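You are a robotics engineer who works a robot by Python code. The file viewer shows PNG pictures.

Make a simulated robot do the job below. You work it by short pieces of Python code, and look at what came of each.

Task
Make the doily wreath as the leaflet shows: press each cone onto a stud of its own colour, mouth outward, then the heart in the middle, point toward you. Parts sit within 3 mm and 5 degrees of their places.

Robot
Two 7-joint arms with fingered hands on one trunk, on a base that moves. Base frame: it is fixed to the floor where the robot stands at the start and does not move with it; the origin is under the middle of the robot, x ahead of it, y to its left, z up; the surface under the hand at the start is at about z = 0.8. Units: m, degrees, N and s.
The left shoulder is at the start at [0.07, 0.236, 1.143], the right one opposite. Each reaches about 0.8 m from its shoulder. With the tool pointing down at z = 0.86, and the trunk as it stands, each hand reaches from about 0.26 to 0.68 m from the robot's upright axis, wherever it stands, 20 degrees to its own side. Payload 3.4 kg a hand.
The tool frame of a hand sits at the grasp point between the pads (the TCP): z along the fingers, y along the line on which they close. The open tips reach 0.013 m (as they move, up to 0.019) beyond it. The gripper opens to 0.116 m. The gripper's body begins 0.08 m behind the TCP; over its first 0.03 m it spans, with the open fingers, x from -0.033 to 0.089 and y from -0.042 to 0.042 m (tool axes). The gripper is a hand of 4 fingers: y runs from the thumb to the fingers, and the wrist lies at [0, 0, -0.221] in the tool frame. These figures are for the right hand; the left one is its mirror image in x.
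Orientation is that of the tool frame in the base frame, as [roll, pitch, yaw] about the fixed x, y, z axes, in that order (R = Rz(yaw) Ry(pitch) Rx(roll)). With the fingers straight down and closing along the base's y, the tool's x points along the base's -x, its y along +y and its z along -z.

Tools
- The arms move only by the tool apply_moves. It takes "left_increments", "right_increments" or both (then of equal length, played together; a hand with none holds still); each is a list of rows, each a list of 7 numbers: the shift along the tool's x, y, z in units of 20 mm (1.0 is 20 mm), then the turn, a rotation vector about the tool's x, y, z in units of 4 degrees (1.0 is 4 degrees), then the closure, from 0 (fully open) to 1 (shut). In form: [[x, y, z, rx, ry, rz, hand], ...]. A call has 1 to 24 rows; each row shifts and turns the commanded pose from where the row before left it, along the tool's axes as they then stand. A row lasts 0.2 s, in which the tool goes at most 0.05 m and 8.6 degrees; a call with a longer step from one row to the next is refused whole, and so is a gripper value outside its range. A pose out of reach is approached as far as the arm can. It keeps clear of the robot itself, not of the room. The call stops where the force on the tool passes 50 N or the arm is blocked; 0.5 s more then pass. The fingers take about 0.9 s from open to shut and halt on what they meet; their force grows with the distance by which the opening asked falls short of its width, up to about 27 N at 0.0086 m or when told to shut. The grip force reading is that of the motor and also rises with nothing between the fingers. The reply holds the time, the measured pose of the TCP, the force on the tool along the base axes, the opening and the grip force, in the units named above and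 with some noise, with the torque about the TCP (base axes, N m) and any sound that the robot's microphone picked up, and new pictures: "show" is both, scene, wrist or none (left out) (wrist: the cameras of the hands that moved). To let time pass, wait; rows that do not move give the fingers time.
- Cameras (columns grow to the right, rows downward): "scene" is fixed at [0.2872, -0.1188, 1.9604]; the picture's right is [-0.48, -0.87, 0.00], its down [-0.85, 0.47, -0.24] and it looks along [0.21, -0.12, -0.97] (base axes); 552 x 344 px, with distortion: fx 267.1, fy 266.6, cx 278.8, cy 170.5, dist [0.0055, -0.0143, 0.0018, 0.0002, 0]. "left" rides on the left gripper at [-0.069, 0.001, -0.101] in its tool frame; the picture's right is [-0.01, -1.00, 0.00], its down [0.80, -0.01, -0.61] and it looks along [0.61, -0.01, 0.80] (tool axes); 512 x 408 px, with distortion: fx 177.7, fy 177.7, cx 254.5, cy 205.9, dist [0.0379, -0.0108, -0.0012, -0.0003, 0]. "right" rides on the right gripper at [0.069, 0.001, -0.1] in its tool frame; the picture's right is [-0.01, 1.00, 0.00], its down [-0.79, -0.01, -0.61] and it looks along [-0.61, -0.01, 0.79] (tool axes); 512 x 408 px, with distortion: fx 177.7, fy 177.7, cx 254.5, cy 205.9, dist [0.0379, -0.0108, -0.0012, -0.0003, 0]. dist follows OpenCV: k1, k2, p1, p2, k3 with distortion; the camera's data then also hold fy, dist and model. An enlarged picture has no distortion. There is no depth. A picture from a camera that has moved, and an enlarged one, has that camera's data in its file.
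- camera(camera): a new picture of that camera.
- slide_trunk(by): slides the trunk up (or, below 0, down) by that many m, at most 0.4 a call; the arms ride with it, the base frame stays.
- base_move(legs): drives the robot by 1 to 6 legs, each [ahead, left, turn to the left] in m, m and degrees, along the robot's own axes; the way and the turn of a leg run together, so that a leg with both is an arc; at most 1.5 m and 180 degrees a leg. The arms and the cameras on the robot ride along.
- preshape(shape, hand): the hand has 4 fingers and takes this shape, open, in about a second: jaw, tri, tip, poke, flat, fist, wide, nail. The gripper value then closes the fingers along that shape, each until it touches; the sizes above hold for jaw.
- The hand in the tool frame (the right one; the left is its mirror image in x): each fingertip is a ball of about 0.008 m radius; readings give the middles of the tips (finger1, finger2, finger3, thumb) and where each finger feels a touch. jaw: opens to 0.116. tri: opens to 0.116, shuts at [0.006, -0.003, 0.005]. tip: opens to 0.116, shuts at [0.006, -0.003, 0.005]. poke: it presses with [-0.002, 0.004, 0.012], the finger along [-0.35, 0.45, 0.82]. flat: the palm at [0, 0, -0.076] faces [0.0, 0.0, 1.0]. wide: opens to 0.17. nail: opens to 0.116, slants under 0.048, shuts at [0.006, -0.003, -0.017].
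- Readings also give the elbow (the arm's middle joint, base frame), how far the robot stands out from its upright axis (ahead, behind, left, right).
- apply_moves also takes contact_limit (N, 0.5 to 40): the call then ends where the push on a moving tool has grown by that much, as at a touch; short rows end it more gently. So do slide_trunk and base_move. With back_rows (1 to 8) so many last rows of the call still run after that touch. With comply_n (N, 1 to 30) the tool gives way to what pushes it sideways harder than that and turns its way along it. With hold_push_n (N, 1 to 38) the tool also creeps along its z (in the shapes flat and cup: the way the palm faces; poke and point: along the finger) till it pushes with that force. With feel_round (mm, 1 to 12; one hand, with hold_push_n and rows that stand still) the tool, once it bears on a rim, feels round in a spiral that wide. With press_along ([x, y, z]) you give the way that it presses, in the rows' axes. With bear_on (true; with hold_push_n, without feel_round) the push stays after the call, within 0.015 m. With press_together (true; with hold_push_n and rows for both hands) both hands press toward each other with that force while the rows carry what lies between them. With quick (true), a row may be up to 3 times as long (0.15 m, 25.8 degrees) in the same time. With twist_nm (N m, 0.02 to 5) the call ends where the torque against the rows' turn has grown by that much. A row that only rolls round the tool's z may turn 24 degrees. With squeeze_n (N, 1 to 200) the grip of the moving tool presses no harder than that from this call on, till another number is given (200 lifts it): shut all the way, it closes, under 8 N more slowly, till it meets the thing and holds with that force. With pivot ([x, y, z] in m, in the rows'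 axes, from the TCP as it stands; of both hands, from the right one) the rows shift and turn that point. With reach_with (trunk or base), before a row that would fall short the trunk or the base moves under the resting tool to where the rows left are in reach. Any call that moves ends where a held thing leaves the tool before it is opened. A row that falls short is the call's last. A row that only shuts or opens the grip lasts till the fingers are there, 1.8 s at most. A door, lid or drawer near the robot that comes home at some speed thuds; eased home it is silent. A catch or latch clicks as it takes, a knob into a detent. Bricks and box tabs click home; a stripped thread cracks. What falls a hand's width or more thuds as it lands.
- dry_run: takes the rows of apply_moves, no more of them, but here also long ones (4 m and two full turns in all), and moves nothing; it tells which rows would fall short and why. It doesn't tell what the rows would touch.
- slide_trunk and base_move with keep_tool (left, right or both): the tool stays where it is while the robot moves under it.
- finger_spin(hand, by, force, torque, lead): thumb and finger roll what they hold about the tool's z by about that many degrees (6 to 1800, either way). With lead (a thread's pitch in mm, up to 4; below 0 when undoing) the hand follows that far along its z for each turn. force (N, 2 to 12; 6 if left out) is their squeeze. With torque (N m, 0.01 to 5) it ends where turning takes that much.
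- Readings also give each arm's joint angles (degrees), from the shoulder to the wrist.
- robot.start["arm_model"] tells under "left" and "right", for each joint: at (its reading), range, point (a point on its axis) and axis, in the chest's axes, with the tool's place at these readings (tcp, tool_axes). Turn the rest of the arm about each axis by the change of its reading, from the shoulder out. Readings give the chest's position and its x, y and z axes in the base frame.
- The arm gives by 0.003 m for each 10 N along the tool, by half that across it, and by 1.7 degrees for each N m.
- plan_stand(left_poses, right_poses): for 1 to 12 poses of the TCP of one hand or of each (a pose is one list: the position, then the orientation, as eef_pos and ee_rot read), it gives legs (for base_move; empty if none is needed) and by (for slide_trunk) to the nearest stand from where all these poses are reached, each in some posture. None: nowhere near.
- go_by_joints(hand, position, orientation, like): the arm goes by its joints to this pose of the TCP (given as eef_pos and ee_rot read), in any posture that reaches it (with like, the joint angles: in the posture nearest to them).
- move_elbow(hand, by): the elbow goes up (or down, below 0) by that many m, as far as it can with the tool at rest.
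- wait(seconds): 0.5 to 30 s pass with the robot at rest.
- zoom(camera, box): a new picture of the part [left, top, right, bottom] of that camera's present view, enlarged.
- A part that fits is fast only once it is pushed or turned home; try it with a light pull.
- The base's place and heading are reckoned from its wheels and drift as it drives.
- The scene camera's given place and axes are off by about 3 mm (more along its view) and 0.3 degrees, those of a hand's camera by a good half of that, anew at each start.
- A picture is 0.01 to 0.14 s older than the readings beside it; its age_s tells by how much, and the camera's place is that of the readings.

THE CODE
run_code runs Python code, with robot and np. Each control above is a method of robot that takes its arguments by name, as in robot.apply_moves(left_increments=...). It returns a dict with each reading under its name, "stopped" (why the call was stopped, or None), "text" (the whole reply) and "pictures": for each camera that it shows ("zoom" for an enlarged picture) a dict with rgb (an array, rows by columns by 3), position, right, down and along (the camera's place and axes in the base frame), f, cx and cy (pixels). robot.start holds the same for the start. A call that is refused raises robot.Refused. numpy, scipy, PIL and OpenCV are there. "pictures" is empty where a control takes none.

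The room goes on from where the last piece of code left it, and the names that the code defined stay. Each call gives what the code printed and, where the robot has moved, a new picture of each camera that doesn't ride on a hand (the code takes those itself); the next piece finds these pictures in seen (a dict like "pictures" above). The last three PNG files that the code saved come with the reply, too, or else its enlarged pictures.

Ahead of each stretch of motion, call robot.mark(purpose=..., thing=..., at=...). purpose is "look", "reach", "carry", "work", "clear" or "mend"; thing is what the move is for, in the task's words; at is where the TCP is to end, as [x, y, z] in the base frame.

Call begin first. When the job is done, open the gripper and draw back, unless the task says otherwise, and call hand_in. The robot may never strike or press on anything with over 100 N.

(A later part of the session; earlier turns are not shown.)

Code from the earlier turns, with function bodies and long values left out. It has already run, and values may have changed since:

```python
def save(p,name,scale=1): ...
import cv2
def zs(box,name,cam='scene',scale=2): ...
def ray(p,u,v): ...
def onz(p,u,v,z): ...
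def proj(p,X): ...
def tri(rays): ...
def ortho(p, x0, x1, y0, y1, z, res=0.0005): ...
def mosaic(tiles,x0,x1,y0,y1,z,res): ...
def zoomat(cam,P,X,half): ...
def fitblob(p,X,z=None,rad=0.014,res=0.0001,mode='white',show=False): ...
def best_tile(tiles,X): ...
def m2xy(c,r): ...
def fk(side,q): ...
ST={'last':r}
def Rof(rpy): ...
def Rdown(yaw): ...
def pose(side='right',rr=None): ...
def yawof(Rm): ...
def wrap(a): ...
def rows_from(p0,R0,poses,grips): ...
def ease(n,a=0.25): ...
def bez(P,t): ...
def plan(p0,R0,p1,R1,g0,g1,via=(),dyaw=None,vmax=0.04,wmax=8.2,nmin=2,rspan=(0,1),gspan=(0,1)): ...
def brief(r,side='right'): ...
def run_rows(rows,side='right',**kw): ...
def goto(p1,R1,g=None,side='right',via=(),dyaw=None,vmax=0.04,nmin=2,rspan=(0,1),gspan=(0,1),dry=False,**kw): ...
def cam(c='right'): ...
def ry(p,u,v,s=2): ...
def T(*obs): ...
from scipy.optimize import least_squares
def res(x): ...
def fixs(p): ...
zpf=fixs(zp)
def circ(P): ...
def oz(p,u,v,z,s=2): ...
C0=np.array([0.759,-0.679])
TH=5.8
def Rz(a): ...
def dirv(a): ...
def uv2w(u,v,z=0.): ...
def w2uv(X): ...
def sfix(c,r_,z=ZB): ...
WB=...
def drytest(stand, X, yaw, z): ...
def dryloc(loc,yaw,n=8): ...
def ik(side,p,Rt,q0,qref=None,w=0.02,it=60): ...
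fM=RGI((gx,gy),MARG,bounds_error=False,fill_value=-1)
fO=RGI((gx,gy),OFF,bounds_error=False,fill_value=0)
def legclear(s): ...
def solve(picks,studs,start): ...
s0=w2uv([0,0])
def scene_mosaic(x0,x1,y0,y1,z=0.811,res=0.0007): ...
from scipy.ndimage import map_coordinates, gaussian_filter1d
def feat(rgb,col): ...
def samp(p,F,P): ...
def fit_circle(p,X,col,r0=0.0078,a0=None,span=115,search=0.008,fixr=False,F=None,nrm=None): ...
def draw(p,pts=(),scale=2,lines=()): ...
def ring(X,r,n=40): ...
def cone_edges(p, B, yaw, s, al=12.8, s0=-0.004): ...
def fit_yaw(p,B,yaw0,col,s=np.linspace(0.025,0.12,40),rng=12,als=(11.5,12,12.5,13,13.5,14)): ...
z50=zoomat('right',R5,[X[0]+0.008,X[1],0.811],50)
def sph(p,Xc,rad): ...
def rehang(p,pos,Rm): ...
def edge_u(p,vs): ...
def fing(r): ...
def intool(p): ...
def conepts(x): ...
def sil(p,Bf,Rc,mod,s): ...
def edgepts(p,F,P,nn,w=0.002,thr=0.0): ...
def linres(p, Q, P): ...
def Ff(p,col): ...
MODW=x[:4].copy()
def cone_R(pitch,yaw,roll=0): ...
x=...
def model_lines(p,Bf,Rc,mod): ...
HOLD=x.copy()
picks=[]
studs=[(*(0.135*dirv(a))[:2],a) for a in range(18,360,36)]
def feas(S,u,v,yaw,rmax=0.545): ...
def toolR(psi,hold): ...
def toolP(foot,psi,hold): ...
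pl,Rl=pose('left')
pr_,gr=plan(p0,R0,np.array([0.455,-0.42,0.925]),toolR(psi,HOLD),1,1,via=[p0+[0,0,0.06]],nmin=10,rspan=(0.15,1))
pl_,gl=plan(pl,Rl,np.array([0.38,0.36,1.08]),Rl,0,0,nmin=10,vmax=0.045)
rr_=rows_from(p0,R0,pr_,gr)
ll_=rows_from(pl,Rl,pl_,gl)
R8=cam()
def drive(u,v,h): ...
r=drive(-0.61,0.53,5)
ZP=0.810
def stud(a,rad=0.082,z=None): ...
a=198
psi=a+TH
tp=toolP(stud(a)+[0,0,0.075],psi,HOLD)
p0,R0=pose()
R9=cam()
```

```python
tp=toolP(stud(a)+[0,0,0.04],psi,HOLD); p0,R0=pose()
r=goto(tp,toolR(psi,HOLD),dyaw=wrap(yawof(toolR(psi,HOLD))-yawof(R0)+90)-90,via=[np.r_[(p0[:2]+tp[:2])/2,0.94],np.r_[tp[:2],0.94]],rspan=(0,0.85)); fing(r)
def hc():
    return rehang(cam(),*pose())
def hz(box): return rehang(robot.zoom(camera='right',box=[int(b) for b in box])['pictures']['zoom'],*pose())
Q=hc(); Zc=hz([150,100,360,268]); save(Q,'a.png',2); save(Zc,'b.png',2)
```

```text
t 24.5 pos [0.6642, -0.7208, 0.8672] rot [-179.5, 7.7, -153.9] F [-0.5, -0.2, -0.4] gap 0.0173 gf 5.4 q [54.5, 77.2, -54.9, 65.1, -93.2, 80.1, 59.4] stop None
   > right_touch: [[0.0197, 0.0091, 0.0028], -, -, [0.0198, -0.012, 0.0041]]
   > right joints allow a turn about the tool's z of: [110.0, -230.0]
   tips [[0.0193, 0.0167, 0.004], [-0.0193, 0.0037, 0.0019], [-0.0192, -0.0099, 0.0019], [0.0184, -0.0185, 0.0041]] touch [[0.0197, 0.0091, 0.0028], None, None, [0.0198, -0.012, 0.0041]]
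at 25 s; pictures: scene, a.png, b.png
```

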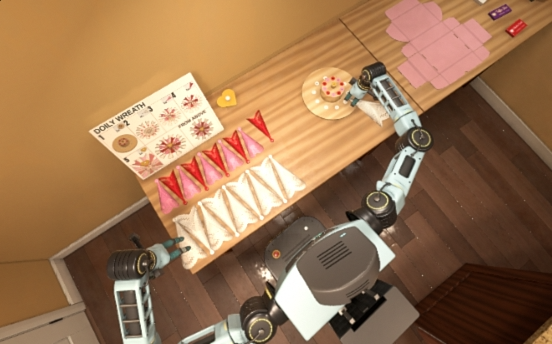

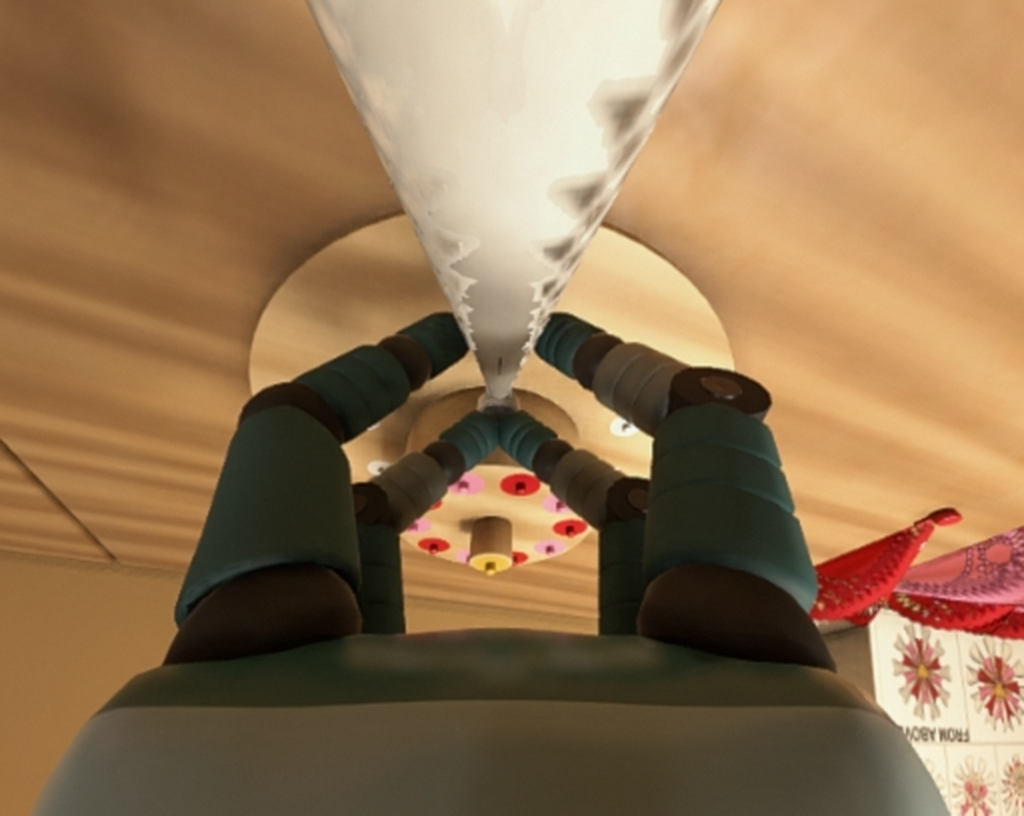

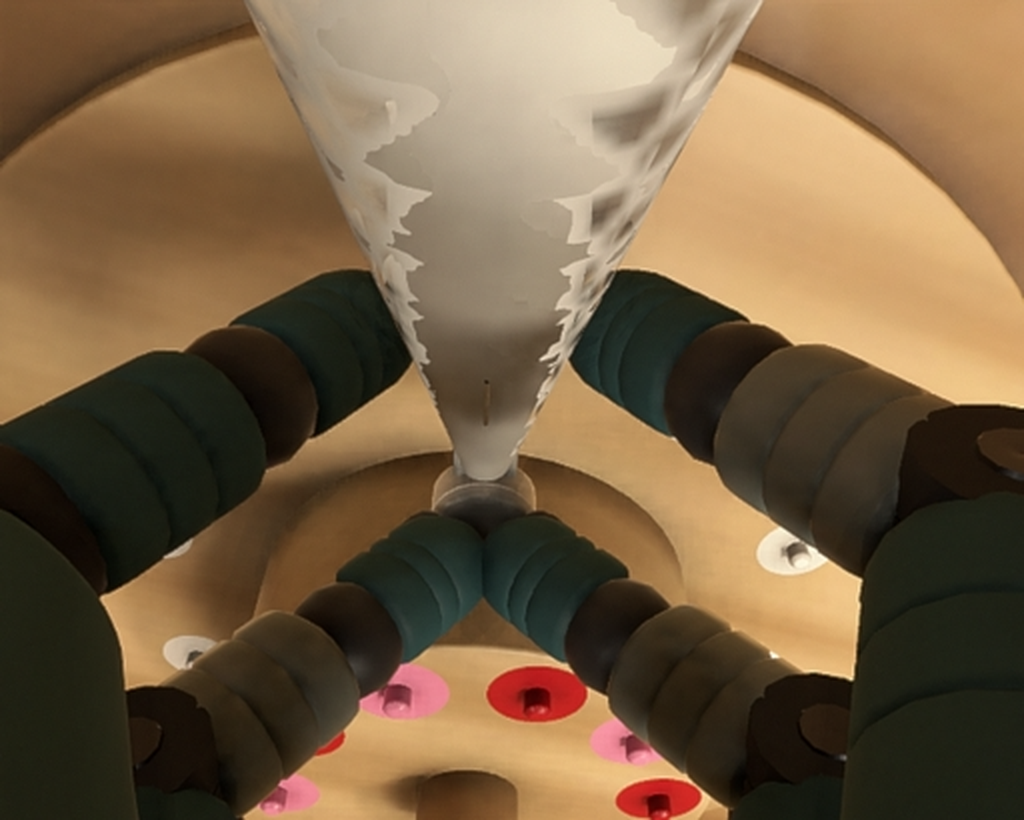

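```python
GEO=dict(Rp=0.140,Rt=0.0535,Ht=0.053,Hp=0.071,rw=0.082,rc=0.042,rd=0.0095,Rpost=0.011)
def plate_circles(g):
    L=[('rim',np.array([0,0,0.]),g['Rp'],'L'),('tier',np.array([0,0,g['Ht']]),g['Rt'],'T'),('tbase',np.array([0,0,0.]),g['Rt'],'D'),('gold',np.array([0,0,g['Hp']]),g['rd'],'Y')]
    for k in range(10):
        L.append((f'w{18+36*k}',g['rw']*dirv(18+36*k),g['rd'],'W'))
        L.append((f'c{36*k}',g['rc']*dirv(36*k)+[0,0,g['Ht']],g['rd'],'P' if k%2==0 else 'R'))
    return L
def handmask(p,dil=3):
    f=cv2.GaussianBlur(p['rgb'].astype(float),(0,0),0.7); mx=f.max(2)
    m=(((f[...,0]-f[...,2])/(f[...,0]+1)<0.42)&(mx<150))|(mx<62)
    m=cv2.morphologyEx(m.astype(np.uint8),cv2.MORPH_OPEN,np.ones((5,5),np.uint8))
    return cv2.dilate(m,np.ones((2*dil+1,2*dil+1),np.uint8))>0
def conemask(p,Bf,Rc,mod,L=0.2,pad=0.0025):
    s0,h0,al,be=mod; ax=np.array([np.cos(np.radians(be)),0,np.sin(np.radians(be))]); e1=np.array([0,1,0.]); e2=np.cross(ax,e1)
    an=np.linspace(0,2*np.pi,24); m=np.zeros(p['rgb'].shape[:2],np.uint8); q={k:v for k,v in p.items() if k!='dist'}
    def cs(s): return np.array([s0,0,h0])+ax*(s-s0)+((s-s0)*np.tan(np.radians(al))+pad)*(np.outer(np.cos(an),e1)+np.outer(np.sin(an),e2))
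    sl=np.linspace(0.008,L,9)
    for pts in [np.vstack([cs(a_),cs(b_)]) for a_,b_ in zip(sl[:-1],sl[1:])]+[np.vstack([ring([0,0,0],0.0085+pad),ring([0,0,0.008],0.0085+pad),cs(0.015)])]:
        W=Bf+pts@Rc.T
        if ((W-p['position'])@p['along']).min()<0.01: continue
        uv=np.clip(proj(q,W),-3000,3000); cv2.fillConvexPoly(m,cv2.convexHull(uv.astype(np.int32)),1)
    return m>0
def cyl_hidden(c,P,rad,z0,z1):
    t=np.linspace(0.0,1,60)[1:]; hid=np.zeros(len(P),bool)
    zt=np.linspace(z0,z1,12)
    for z in zt:
        tt=(z-P[:,2])/(c[2]-P[:,2]); Qp=P+tt[:,None]*(c-P); hid|=(tt>0.002)&(np.hypot(Qp[:,0],Qp[:,1])<rad)
    return hid
def pfeat(p,k):
    if k in 'WPRY': F=feat(p['rgb'],k)
    else:
        F=np.log(p['rgb'][...,1].astype(float)+5)
        if k=='D': F=-F
    return cv2.GaussianBlur(F,(0,0),0.7)
def plate_obs(p,mask,px,g,w,skip=()):
    # px: x,y,z,theta of the plate
    Rp_=Rz(px[3]); c=Rp_.T@(p['position']-px[:3]); H,W=mask.shape; out=[]; FF={}
    for i,(nm,cen,rad,k) in enumerate(plate_circles(g)):
        if nm in skip: continue
        n=200 if nm=='rim' else 90 if nm in('tier','tbase') else 28
        an=np.arange(n)*2*np.pi/n; E=np.stack([np.cos(an),np.sin(an),0*an],1); P=cen+rad*E; ok=np.ones(n,bool)
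        facing=((c-P)*E).sum(1)
        if nm=='tbase': ok&=facing>0.02
        if nm=='tier': ok&=facing>0.02
        if nm=='rim': ok&=facing>0.0
        if nm=='rim' and 'rimfar' not in skip: ok[:]=True
        if cen[2]==0 and nm!='tbase': ok&=~cyl_hidden(c,P,g['Rt']+0.002,0,g['Ht'])
        if nm!='gold' and nm!='tbase': ok&=~cyl_hidden(c,P,g['Rpost']+0.002,g['Ht'],g['Hp']+0.006)
        if rad<0.02: ok&=~cyl_hidden(c-cen,P-cen,0.0045,0,0.007)
        Pw=px[:3]+P@Rp_.T; Ew=E@Rp_.T
        if ((Pw-p['position'])@p['along']).min()<0.02: ok&=(Pw-p['position'])@p['along']>0.02
        for sg in(-1,0,1):
            uv=np.nan_to_num(proj(p,Pw+sg*min(w,0.0015)*Ew)); ins=(uv[:,0]>2)&(uv[:,0]<W-3)&(uv[:,1]>2)&(uv[:,1]<H-3); ok&=ins
            ok&=~mask[np.clip(uv[:,1],0,H-1).astype(int),np.clip(uv[:,0],0,W-1).astype(int)]
        if ok.sum()<4: continue
        if k not in FF: FF[k]=pfeat(p,k)
        ds=np.linspace(-w,w,41); V=samp(p,FF[k],Pw[ok][:,None,:]+ds[None,:,None]*Ew[ok][:,None,:]); gd=-gaussian_filter1d(V,1.5,axis=1,order=1); kk=gd.argmax(1)
        good=(kk>1)&(kk<39)&((V[:,:8].mean(1)-V[:,-8:].mean(1))>(0.06 if k in 'WPRY' else 0.05))
        Qw=(Pw[ok]+ds[kk][:,None]*Ew[ok])[good]
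        if len(Qw)>=3: out.append((i,p['position'],Qw))
    return out
def plate_res(obs,px,g):
    L=plate_circles(g); Rp_=Rz(px[3]); out=[]
    for i,o_,Qw in obs:
        nm,cen,rad,k=L[i]; cw=px[:3]+Rp_@cen; d=Qw-o_; Pp=o_+d*((cw[2]-o_[2])/d[:,2])[:,None]; rel=Pp-cw; dist=np.hypot(rel[:,0],rel[:,1])
        E=rel/dist[:,None]; tg_=np.stack([-E[:,1],E[:,0],0*dist],1); n=np.cross(tg_,d); n/=np.linalg.norm(n,axis=1)[:,None]
        out.append((dist-rad)*np.abs((n*E).sum(1))*1000*(0.5 if rad>0.02 else 1)*(0.17/np.linalg.norm(d,axis=1))**0.5)
    return np.concatenate(out)
def plate_lines(px,g): return [(px[:3]+ring(cen,rad,80)@Rz(px[3]).T,(0,255,255)) for nm,cen,rad,k in plate_circles(g)]
def fit_hold(ps,x0,mod,col,wide=0.003,smax=0.13):
    x=np.array(x0,float); s_=np.linspace(0.016,smax,50); Fs=[Ff(p,col) for p in ps]
    for it in range(4):
        obs=[(pp,j,edgepts(pp,F,P,nn,wide if it<2 else 0.0012)) for pp,F in zip(ps,Fs) for j,(P,nn) in enumerate(sil(pp,x[:3],cone_R(x[3],x[4]),mod,s_))]
        def f(y):
            Rc=cone_R(y[3],y[4]); out=[linres(pp,Q_,sil(pp,y[:3],Rc,mod,s_)[j][0])*1000 for pp,j,Q_ in obs]
            return np.concatenate(out+[[(y[0]-x0[0])*500,(y[2]-x0[2])*500]])
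        s=least_squares(f,x,loss='cauchy',f_scale=0.25,x_scale=[.001,.001,.001,1,1]); x=s.x
    return x,np.median(np.abs(s.fun))
H1,e=fit_hold([intool(Q),intool(Zc)],HOLD,MODW,'W',0.005); print(H1,e)
p0,R0=pose()
tl=[hz(b) for b in ([115,95,255,207],[235,95,375,207],[170,185,330,312])]
masks=[handmask(p)|conemask(p,p0+R0@H1[:3],R0@cone_R(*H1[3:]),MODW) for p in tl]
px=np.array([*C0,ZP,TH])
save(draw(Q,lines=plate_lines(px,GEO)+model_lines(Q,p0+R0@H1[:3],R0@cone_R(*H1[3:]),MODW)),'a.png')
im=tl[2]['rgb'].copy(); im[masks[2]]//=3; save(im,'b.png',2)
```

```text
[-0.018  -0.0026  0.0191  8.1854 -3.1221] 0.16945574638253183
at 25 s; pictures: a.png, b.png
```

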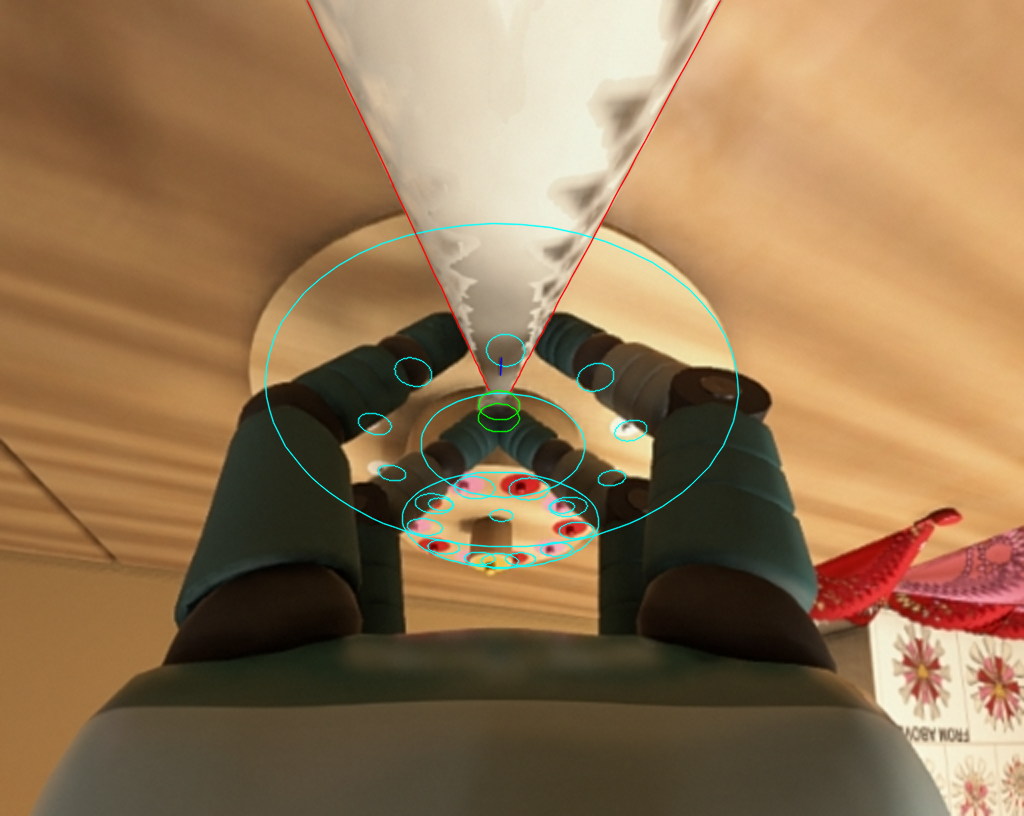

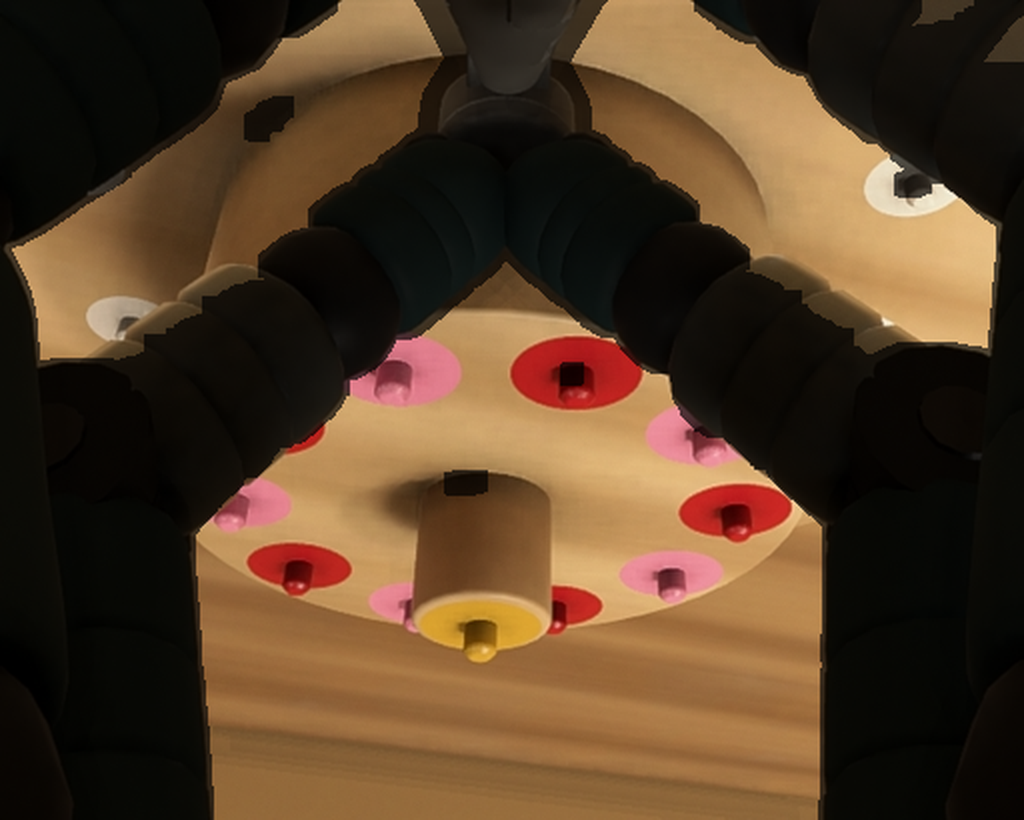

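```python
def plate_coarse(ps,masks,px,g,rng=0.016,step=0.001,skip=()):
    gg=np.arange(-rng,rng+1e-9,step); O=np.stack(np.meshgrid(gg,gg,[0.],indexing='ij'),-1).reshape(-1,1,3); sc=np.zeros(len(O)); Rp_=Rz(px[3])
    for p,mk in zip(ps,masks):
        FF={}; H,W=mk.shape; c=Rp_.T@(p['position']-px[:3])
        for nm,cen,rad,k in plate_circles(g):
            if nm in skip or nm in('tier','tbase'): continue
            n=60 if nm=='rim' else 12; an=np.arange(n)*2*np.pi/n; E=np.stack([np.cos(an),np.sin(an),0*an],1); P=cen+rad*E
            ok=~cyl_hidden(c,P,g['Rt'],0,g['Ht']) if cen[2]==0 else np.ones(n,bool)
            Pw=px[:3]+P[ok]@Rp_.T; Ew=E[ok]@Rp_.T; fr=(Pw-p['position'])@p['along']>0.03; Pw=Pw[fr]; Ew=Ew[fr]
            if len(Pw)==0: continue
            if k not in FF: F=pfeat(p,k); F[mk]=np.nan; F[[0,-1],:]=np.nan; F[:,[0,-1]]=np.nan; FF[k]=F
            df=samp(p,FF[k],O+Pw-0.0018*Ew)-samp(p,FF[k],O+Pw+0.0018*Ew); sc+=np.clip(np.nan_to_num(df),-0.25,0.25).sum(1)
    out=px.copy(); out[:3]+=O[sc.argmax(),0]; return out
px1=plate_coarse(tl,masks,px,GEO); print(px1)
keys=['Rp','Rt','Ht','Hp','rw','rc','rd']
pxs=np.array([*C0,ZP,TH]); g=dict(GEO); mz=np.zeros(zpf['rgb'].shape[:2],bool)
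Q9=rehang(R9,[0.625,-0.5503,0.9243],Rof([-179.8,7.6,-12.7]))
for it in range(5):
    w=0.004 if it<2 else 0.0015
    o1=sum([plate_obs(p,m,px1,g,w,skip=('rimfar',)) for p,m in zip(tl,masks)],[]); o2=plate_obs(zpf,mz,pxs,g,max(w,0.0025),skip=('rimfar',))
    def f(x):
        gg=dict(g); gg.update(zip(keys,x[7:]))
        return np.r_[plate_res(o1,x[:4],gg),plate_res(o2,np.array([x[4],x[5],0.810,x[6]]),gg)*1.5]
    s=least_squares(f,np.r_[px1,pxs[[0,1,3]],[g[k] for k in keys]],loss='cauchy',f_scale=0.15,x_scale=[.001]*3+[1,.001,.001,1]+[.001]*7)
    px1=s.x[:4]; pxs=np.array([s.x[4],s.x[5],0.81,s.x[6]]); g.update(zip(keys,s.x[7:])); print(s.x,np.median(np.abs(s.fun)),len(s.fun))
save(np.hstack([draw(p,[(o_[2],(255,0,255)) for o_ in plate_obs(p,m,px1,g,0.0015,skip=('rimfar',))],1,plate_lines(px1,g)) for p,m in zip(tl[:2],masks)]),'a.png',1.5)
save(draw(tl[2],[(o_[2],(255,0,255)) for o_ in plate_obs(tl[2],masks[2],px1,g,0.0015,skip=('rimfar',))],2,plate_lines(px1,g)),'b.png')
save(draw(zpf,[(o_[2],(255,0,255)) for o_ in o2],2,plate_lines(pxs,g)),'c.png')
```

```text
[ 0.758 -0.685  0.81   5.8  ]
[ 0.7555 -0.6853  0.8119  5.5886  0.759  -0.6786  5.7462  0.1403  0.0542  0.053   0.0731  0.0821  0.0421  0.0094] 0.06974304756443188 927
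[ 0.7555 -0.6854  0.8119  5.5854  0.759  -0.6786  5.7536  0.1403  0.0542  0.0531  0.0731  0.0822  0.0421  0.0094] 0.0872970870688091 934
[ 0.7555 -0.6854  0.8119  5.5755  0.759  -0.6786  5.7489  0.1403  0.0541  0.0531  0.0731  0.0822  0.0421  0.0094] 0.06402980411543419 942
[ 0.7555 -0.6854  0.8119  5.5759  0.759  -0.6786  5.7496  0.1403  0.0541  0.0531  0.0731  0.0822  0.0421  0.0094] 0.06389426089867373 942
[ 0.7555 -0.6854  0.8119  5.5712  0.759  -0.6786  5.7453  0.1403  0.0541  0.0531  0.0731  0.0822  0.0421  0.0094] 0.06318117383015444 942
at 25 s; pictures: a.png, b.png, c.png
```

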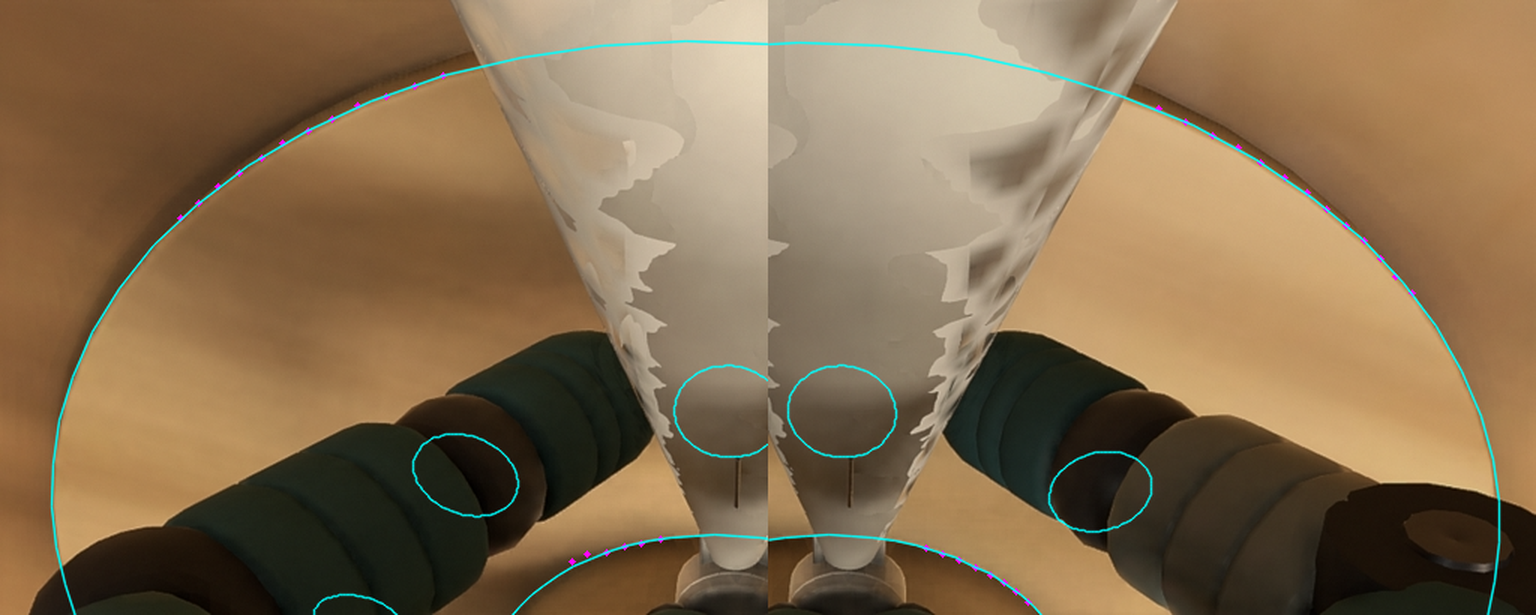

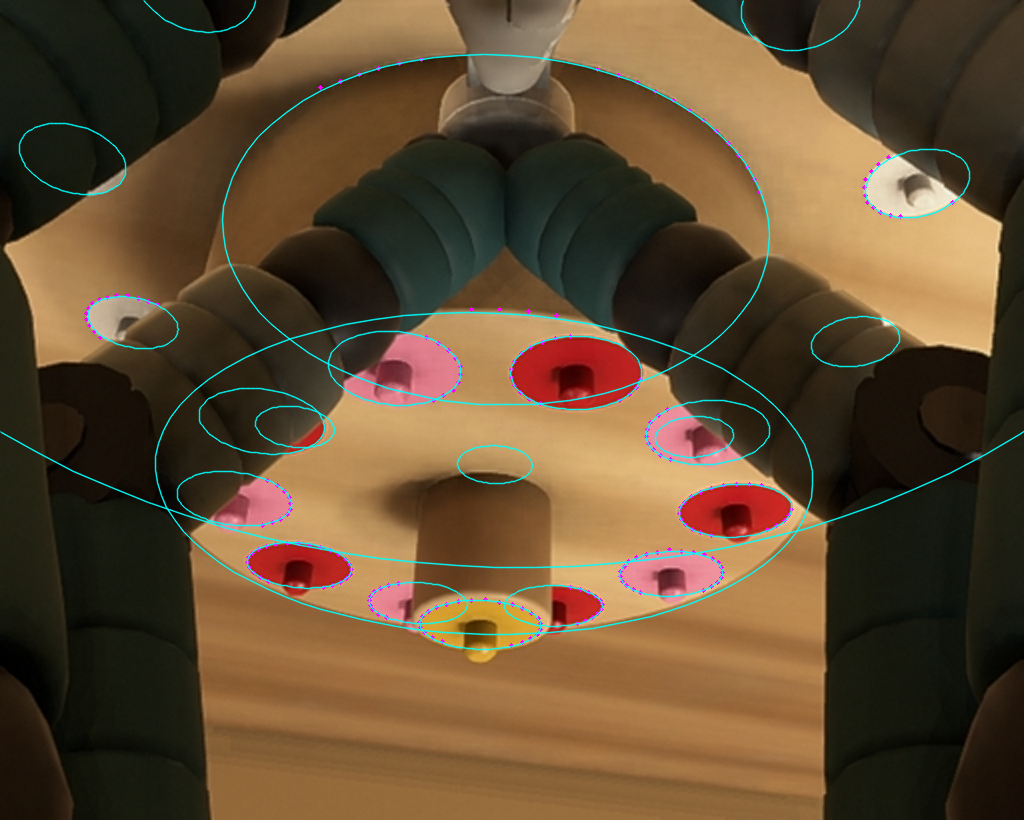

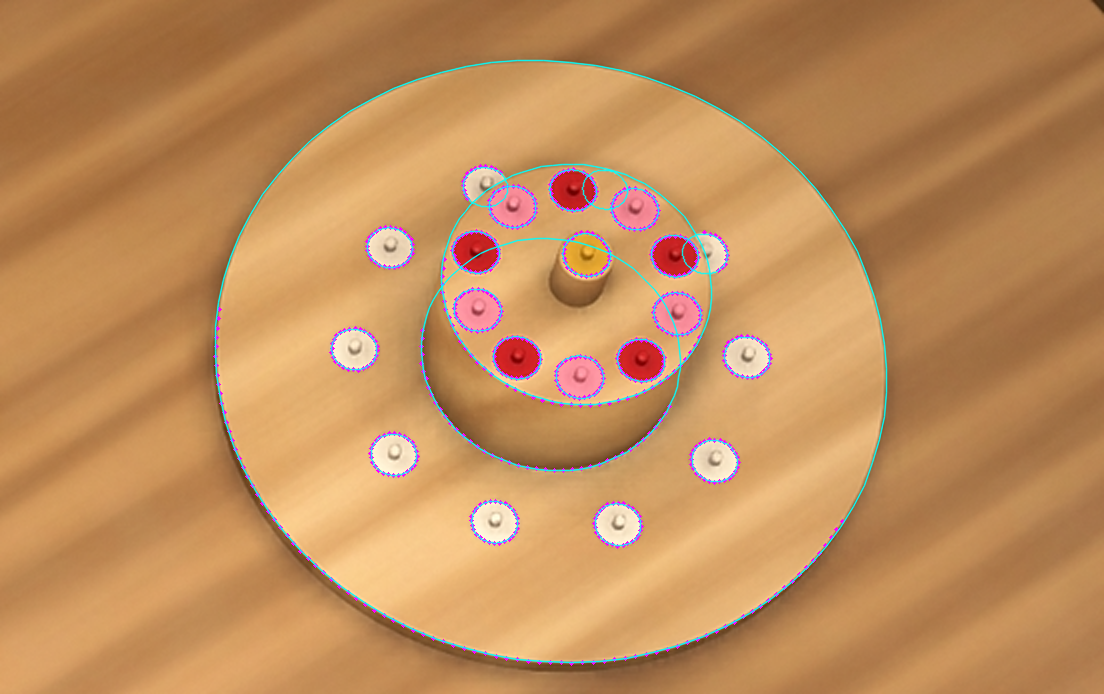

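```python
GEO.update(Rp=0.140,Rt=0.054,Ht=0.053,Hp=0.073,rw=0.082,rc=0.042,rd=0.0094)
def plate_fit(ps,masks,px,coarse=0.016,skip=('rimfar',)):
    px=np.array(px,float)
    if coarse: px=plate_coarse(ps,masks,px,GEO,coarse,skip=skip)
    z0=px[2]; t0=px[3]
    for it in range(4):
        ob=sum([plate_obs(p,m,px,GEO,0.0035 if it<2 else 0.0015,skip=skip) for p,m in zip(ps,masks)],[])
        s=least_squares(lambda x:np.r_[plate_res(ob,x,GEO),(x[2]-z0)*100,(x[3]-t0)*0.1],px,loss='cauchy',f_scale=0.15,x_scale=[.001]*3+[1]); px=s.x
    return px,np.median(np.abs(s.fun)),len(s.fun)
PX,e,n=plate_fit(tl,masks,px1,0); print(PX,e,n)
zb=intool(robot.zoom(camera='right',box=[208,160,292,227])['pictures']['zoom'])
save(draw(zb,lines=model_lines(zb,H1[:3],cone_R(*H1[3:]),MODW)),'a.png'); save(zb,'b.png',2)
t5=intool(z50); bt=fit_circle(t5,[-0.0244,0.003,0.0057],'W',span=90,search=0.001); print(bt[:2])
save(draw(t5,lines=model_lines(t5,np.array([bt[0][0],bt[0][1],0.013]),cone_R(0,0),MODW)),'c.png')
```

```text
[ 0.7551 -0.6855  0.8121  5.57  ] 0.05168802955134346 245
(array([-0.0244,  0.0031,  0.0057]), np.float64(0.008218623962226093))
at 25 s; pictures: a.png, b.png, c.png
```

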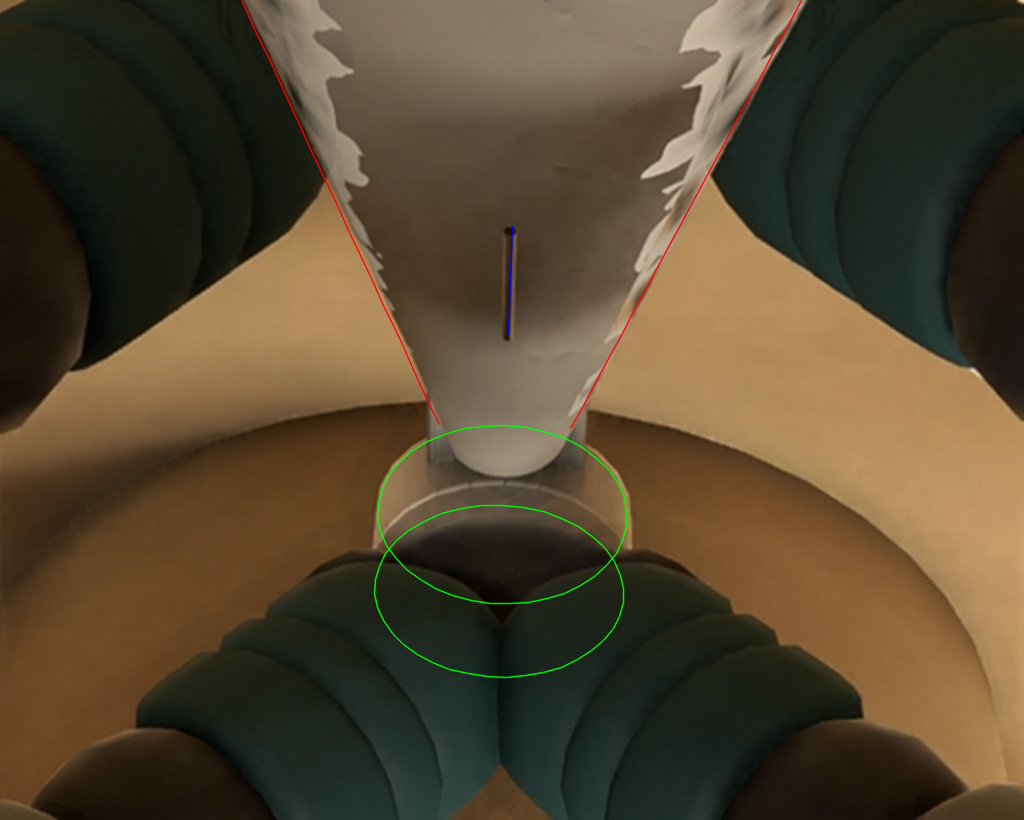

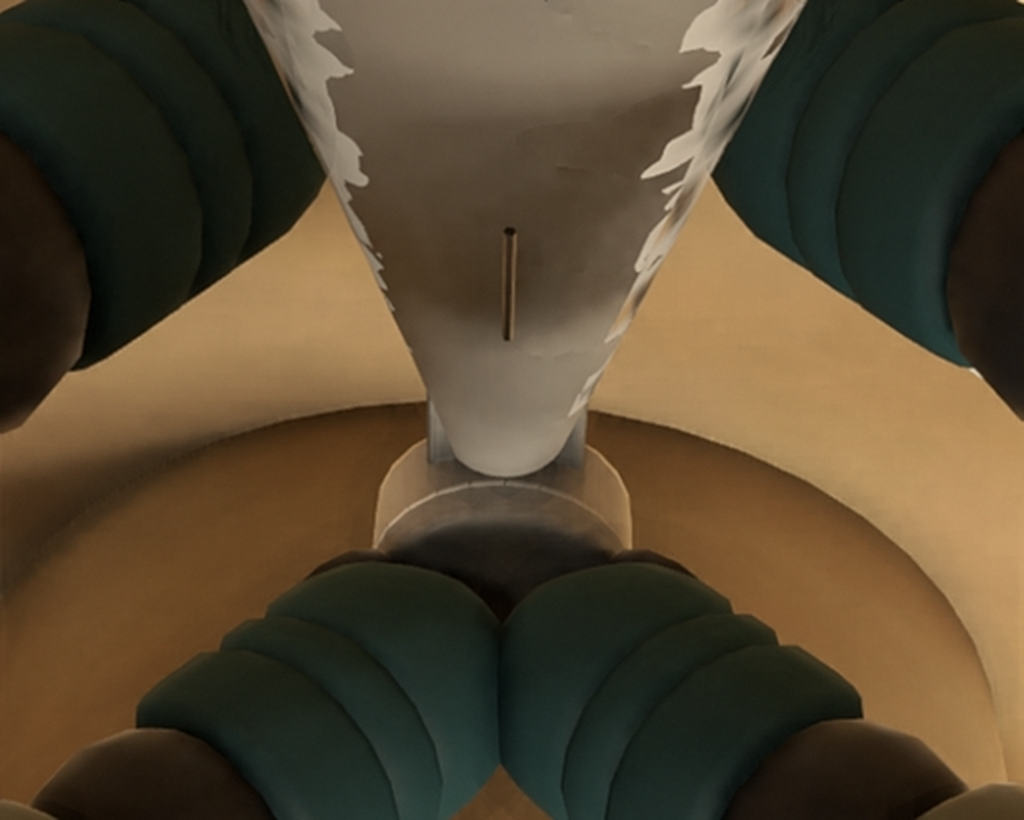

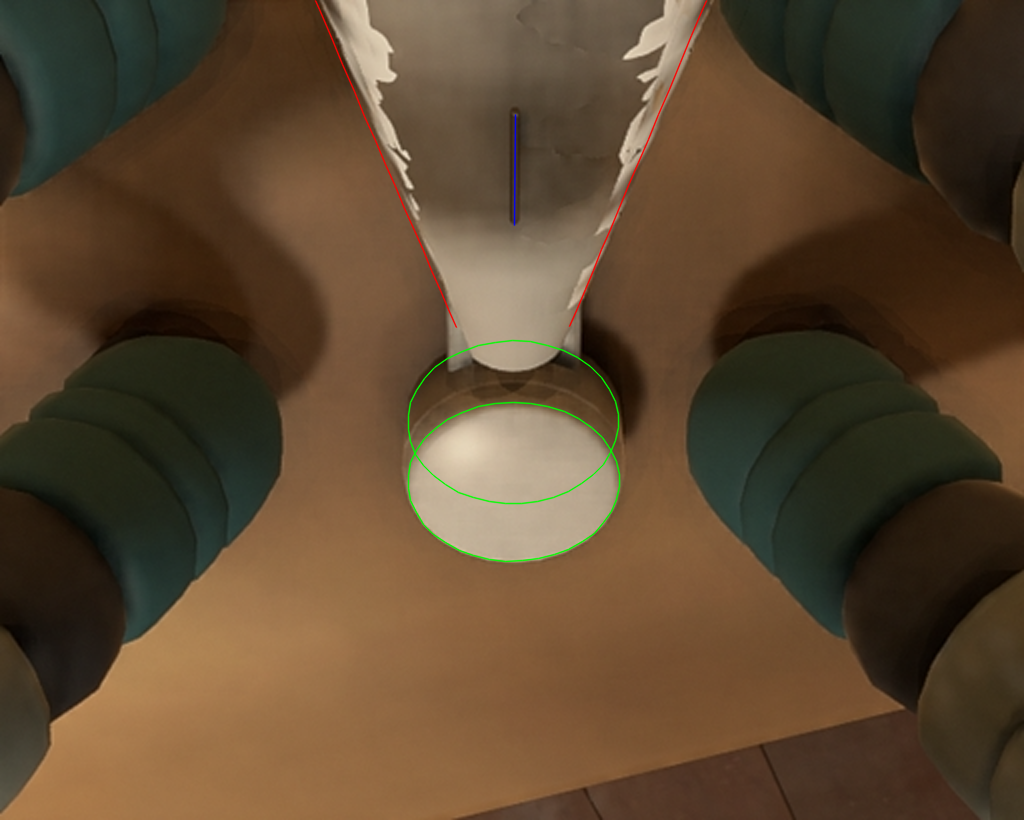

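```python
HOLD=np.array([-0.0184,-0.0025,0.0195,8.4,-3.1])
def set_plate(px):
    global C0,TH,ZP,PX
    PX=np.array(px); C0=PX[:2].copy(); ZP=PX[2]; TH=PX[3]
set_plate(PX)
psi=a+TH
robot.mark(purpose='carry',thing='white cone',at=[float(v) for v in toolP(stud(a),psi,HOLD)])
tp=toolP(stud(a)+[0,0,0.009],psi,HOLD)
r=goto(tp,toolR(psi,HOLD),vmax=0.012,via=[tp+[0,0,0.01]]); print(tp); fing(r)
def look_place(hold,mod,col,target,boxes=([105,85,255,205],[235,85,385,205],[165,190,335,326]),coarse=0.006,show=True,smax=0.13):
    p0,R0=pose(); Q=hc(); zb=robot.zoom(camera='right',box=[208,160,292,227])['pictures']['zoom']; zm=robot.zoom(camera='right',box=[150,60,360,228])['pictures']['zoom']
    h,e=fit_hold([intool(Q),intool(zm)],hold,mod,col,0.004,smax)
    tl=[hz(b) for b in boxes]; masks=[handmask(p)|conemask(p,p0+R0@h[:3],R0@cone_R(*h[3:]),mod) for p in tl]
    px,e2,n=plate_fit(tl,masks,PX,coarse); set_plate(px)
    foot=p0+R0@h[:3]; Rc=R0@cone_R(*h[3:]); tg=target()
    print('hold',h,round(e,2),'plate',px,round(e2,3),n)
    d=Rz(-yawof(Rc))@(foot-tg)*1000; print('foot - stud (along, left, up) mm',np.round(d,2),'cone yaw rel plate',round((yawof(Rc)-TH)%360,1),'pitch',round(np.degrees(np.arcsin(Rc[2,0])),1),'roll',round(np.degrees(np.arcsin(Rc[2,1])),1))
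    if show:
        A=draw(Q,lines=plate_lines(px,GEO)+model_lines(Q,foot,Rc,mod)); t=intool(zb); B_=draw(t,lines=model_lines(t,h[:3],cone_R(*h[3:]),mod))
        save(np.hstack([A[:816,150:874],B_[:816,200:824]]),'a.png')
    return h,foot,Rc
h,foot,Rc=look_place(HOLD,MODW,'W',lambda:stud(a))
```

```text
t 25.8 pos [0.6586, -0.7245, 0.8365] rot [-180.0, 8.1, -153.3] F [0.0, 0.3, 0.0] gap 0.0173 gf 5.3 q [50.7, 77.0, -55.9, 63.6, -91.0, 75.4, 57.1] stop None
   > right_touch: [[0.0199, 0.0095, 0.0035], -, -, [0.0196, -0.0122, 0.004]]
   > right joints allow a turn about the tool's z of: [110.0, -230.0]
[ 0.66   -0.7254  0.8377]
   tips [[0.0193, 0.0167, 0.004], [-0.0193, 0.0037, 0.0019], [-0.0192, -0.0099, 0.0019], [0.0184, -0.0185, 0.0041]] touch [[0.0199, 0.0095, 0.0035], None, None, [0.0196, -0.0122, 0.004]]
hold [-0.0184 -0.0026  0.0195  8.2037 -3.1058] 0.11 plate [ 0.7541 -0.6851  0.8117  5.6343] 0.068 282
foot - stud (along, left, up) mm [ 0.16 -0.7   8.11] cone yaw rel plate 198.0 pitch 0.1 roll -0.4
at 26 s; pictures: scene, a.png
```

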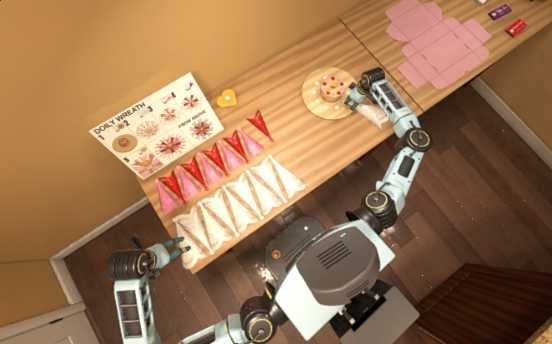

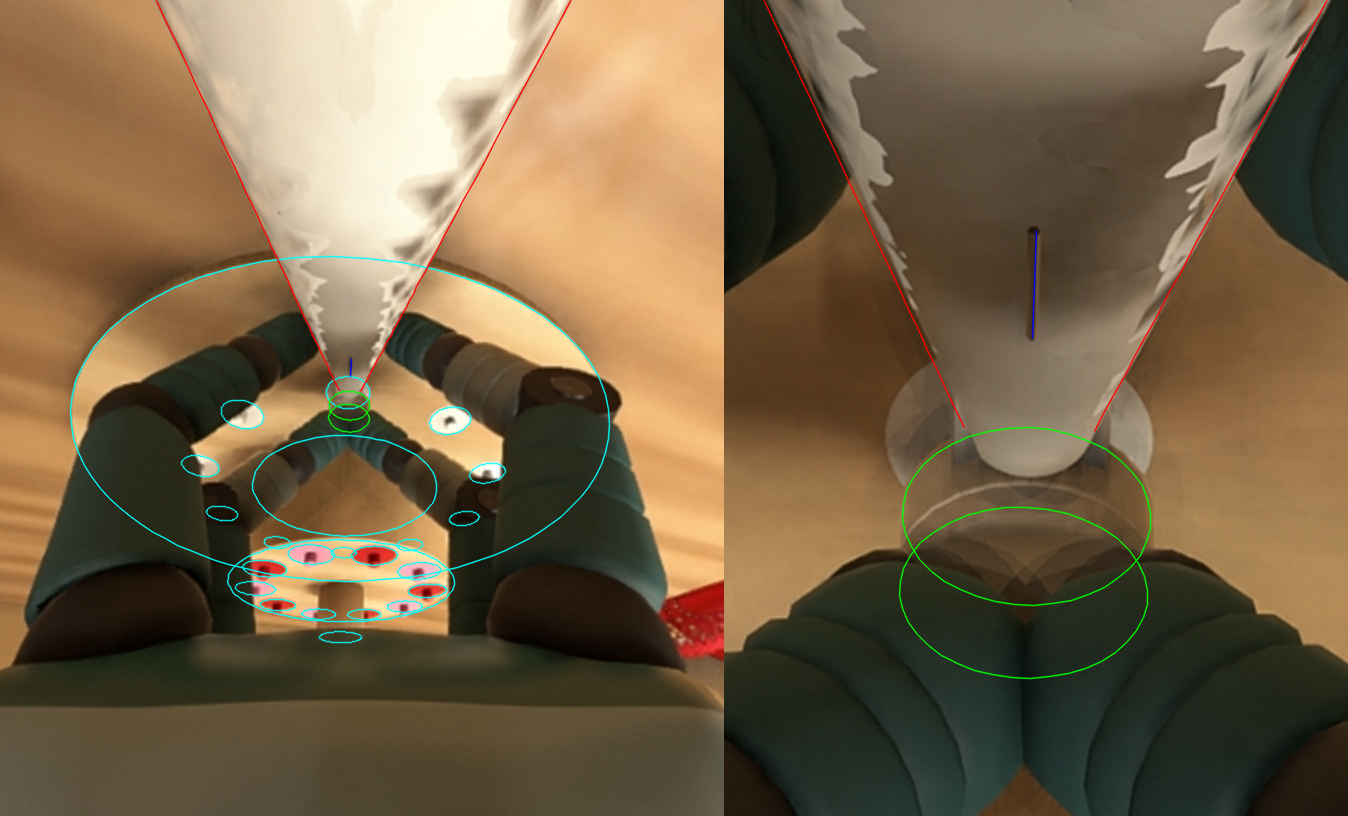

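```python
def world_rows(dW_list,g):
    p0,R0=pose(); return [[*map(float,R0.T@np.array(d)/0.02),0,0,0,g] for d in dW_list]
robot.mark(purpose='work',thing='white cone',at=[float(v) for v in toolP(stud(a),psi,HOLD)])
dxy=stud(a)-foot; dxy[2]=-0.001
r=run_rows(world_rows([dxy]+[[0,0,-0.0015]]*8,1.0),contact_limit=4); fing(r)
h,foot,Rc=look_place(h,MODW,'W',lambda:stud(a))
```

```text
t 27.7 pos [0.6616, -0.7255, 0.8308] rot [-179.9, 8.2, -153.4] F [-0.4, -1.2, 2.8] gap 0.0176 gf 9.4 q [50.4, 76.2, -56.0, 62.3, -91.2, 74.7, 56.5] stop stopped in row 7 (right hand): the force on the tool changed by as much as was asked; the commanded pose now lies on the row's line, as far along as the tool got
   > right_touch: [[0.0205, 0.0096, 0.0023], -, -, [0.0201, -0.0112, 0.0034]]
   > right joints allow a turn about the tool's z of: [110.0, -220.0]
   > stopped in row 7 (right hand): the force on the tool changed by as much as was asked; the commanded pose now lies on the row's line, as far along as the tool got
   tips [[0.0193, 0.0167, 0.004], [-0.0188, 0.0028, 0.001], [-0.0181, -0.0082, 0.0021], [0.0184, -0.0185, 0.0041]] touch [[0.0205, 0.0096, 0.0023], None, None, [0.0201, -0.0112, 0.0034]]
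hold [-0.0188 -0.002   0.0192  7.6882 -2.5295] 0.11 plate [ 0.7559 -0.6844  0.8122  5.5392] 0.059 261
foot - stud (along, left, up) mm [-0.56  0.93  2.2 ] cone yaw rel plate 198.5 pitch -0.5 roll -0.3
at 28 s; pictures: scene, a.png
```

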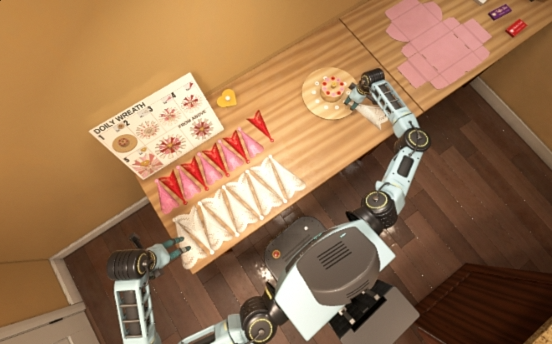

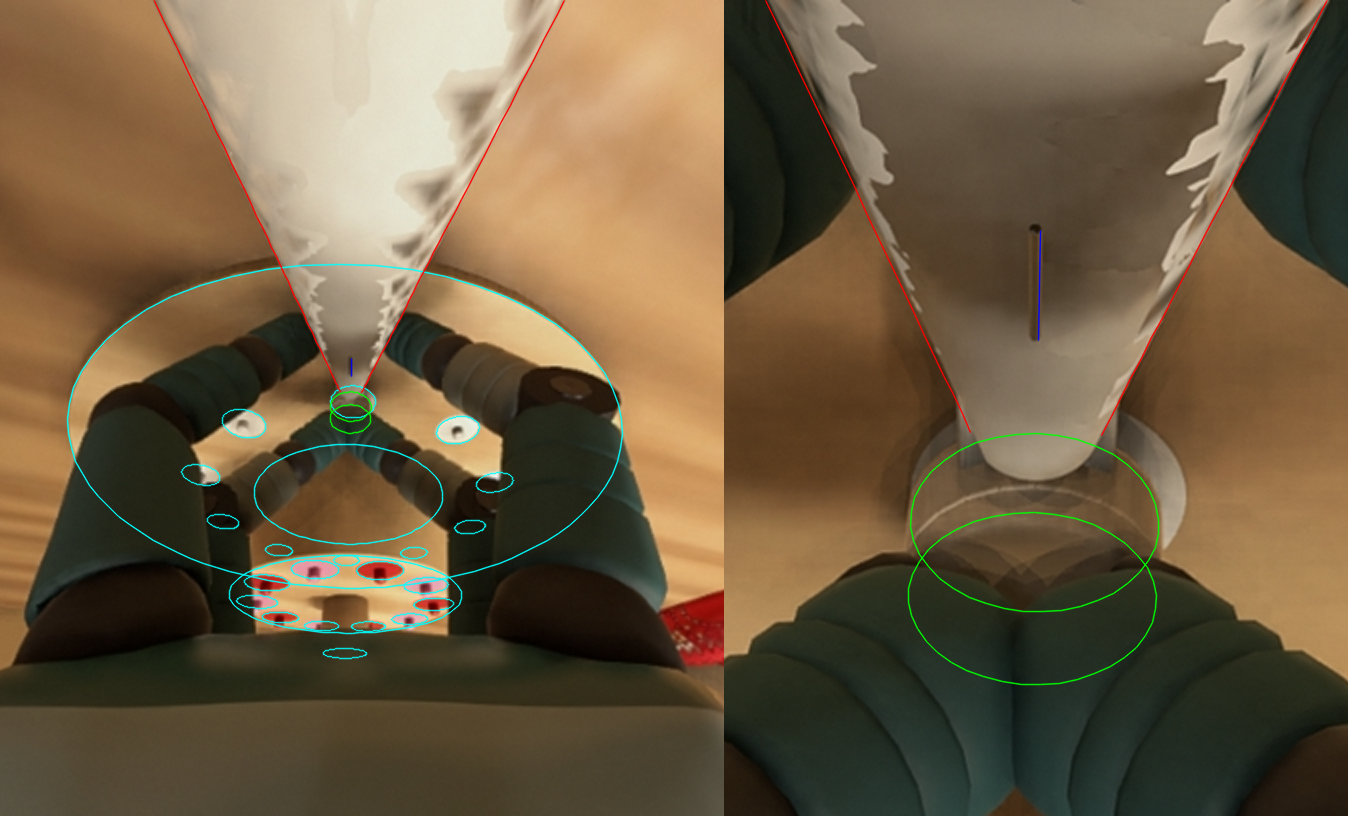

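```python
dxy=stud(a)-foot; dxy[2]=-0.0007
r=run_rows(world_rows([dxy]+[[0,0,-0.001]]*8,1.0),contact_limit=12); fing(r); print(r['right_ft_torque'])
h,foot,Rc=look_place(h,MODW,'W',lambda:stud(a))
```

```text
t 30.0 pos [0.6598, -0.7255, 0.8301] rot [-179.7, 8.8, -153.4] F [-0.3, 1.2, 3.7] gap 0.0167 gf 11.5 q [49.5, 76.9, -55.9, 63.2, -90.5, 73.6, 56.6] stop stopped in row 9 (right hand): the force on the tool changed by as much as was asked; the commanded pose now lies on the row's line, as far along as the tool got
   > right_touch: [[0.0201, 0.01, 0.0029], -, -, [0.0205, -0.012, 0.0037]]
   > right joints allow a turn about the tool's z of: [110.0, -230.0]
   > stopped in row 9 (right hand): the force on the tool changed by as much as was asked; the commanded pose now lies on the row's line, as far along as the tool got
   tips [[0.0185, 0.0149, 0.0037], [-0.0189, 0.0025, 0.0003], [-0.0181, -0.0082, 0.0021], [0.0196, -0.017, 0.0044]] touch [[0.0201, 0.01, 0.0029], None, None, [0.0205, -0.012, 0.0037]]
[0.01, -0.11, 0.03]
hold [-0.0188 -0.0018  0.0192  7.3444 -2.2867] 0.11 plate [ 0.7551 -0.6848  0.812   5.5379] 0.063 263
foot - stud (along, left, up) mm [ 0.03 -0.02  2.01] cone yaw rel plate 198.8 pitch -1.5 roll -0.1
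at 30 s; pictures: scene, a.png
```

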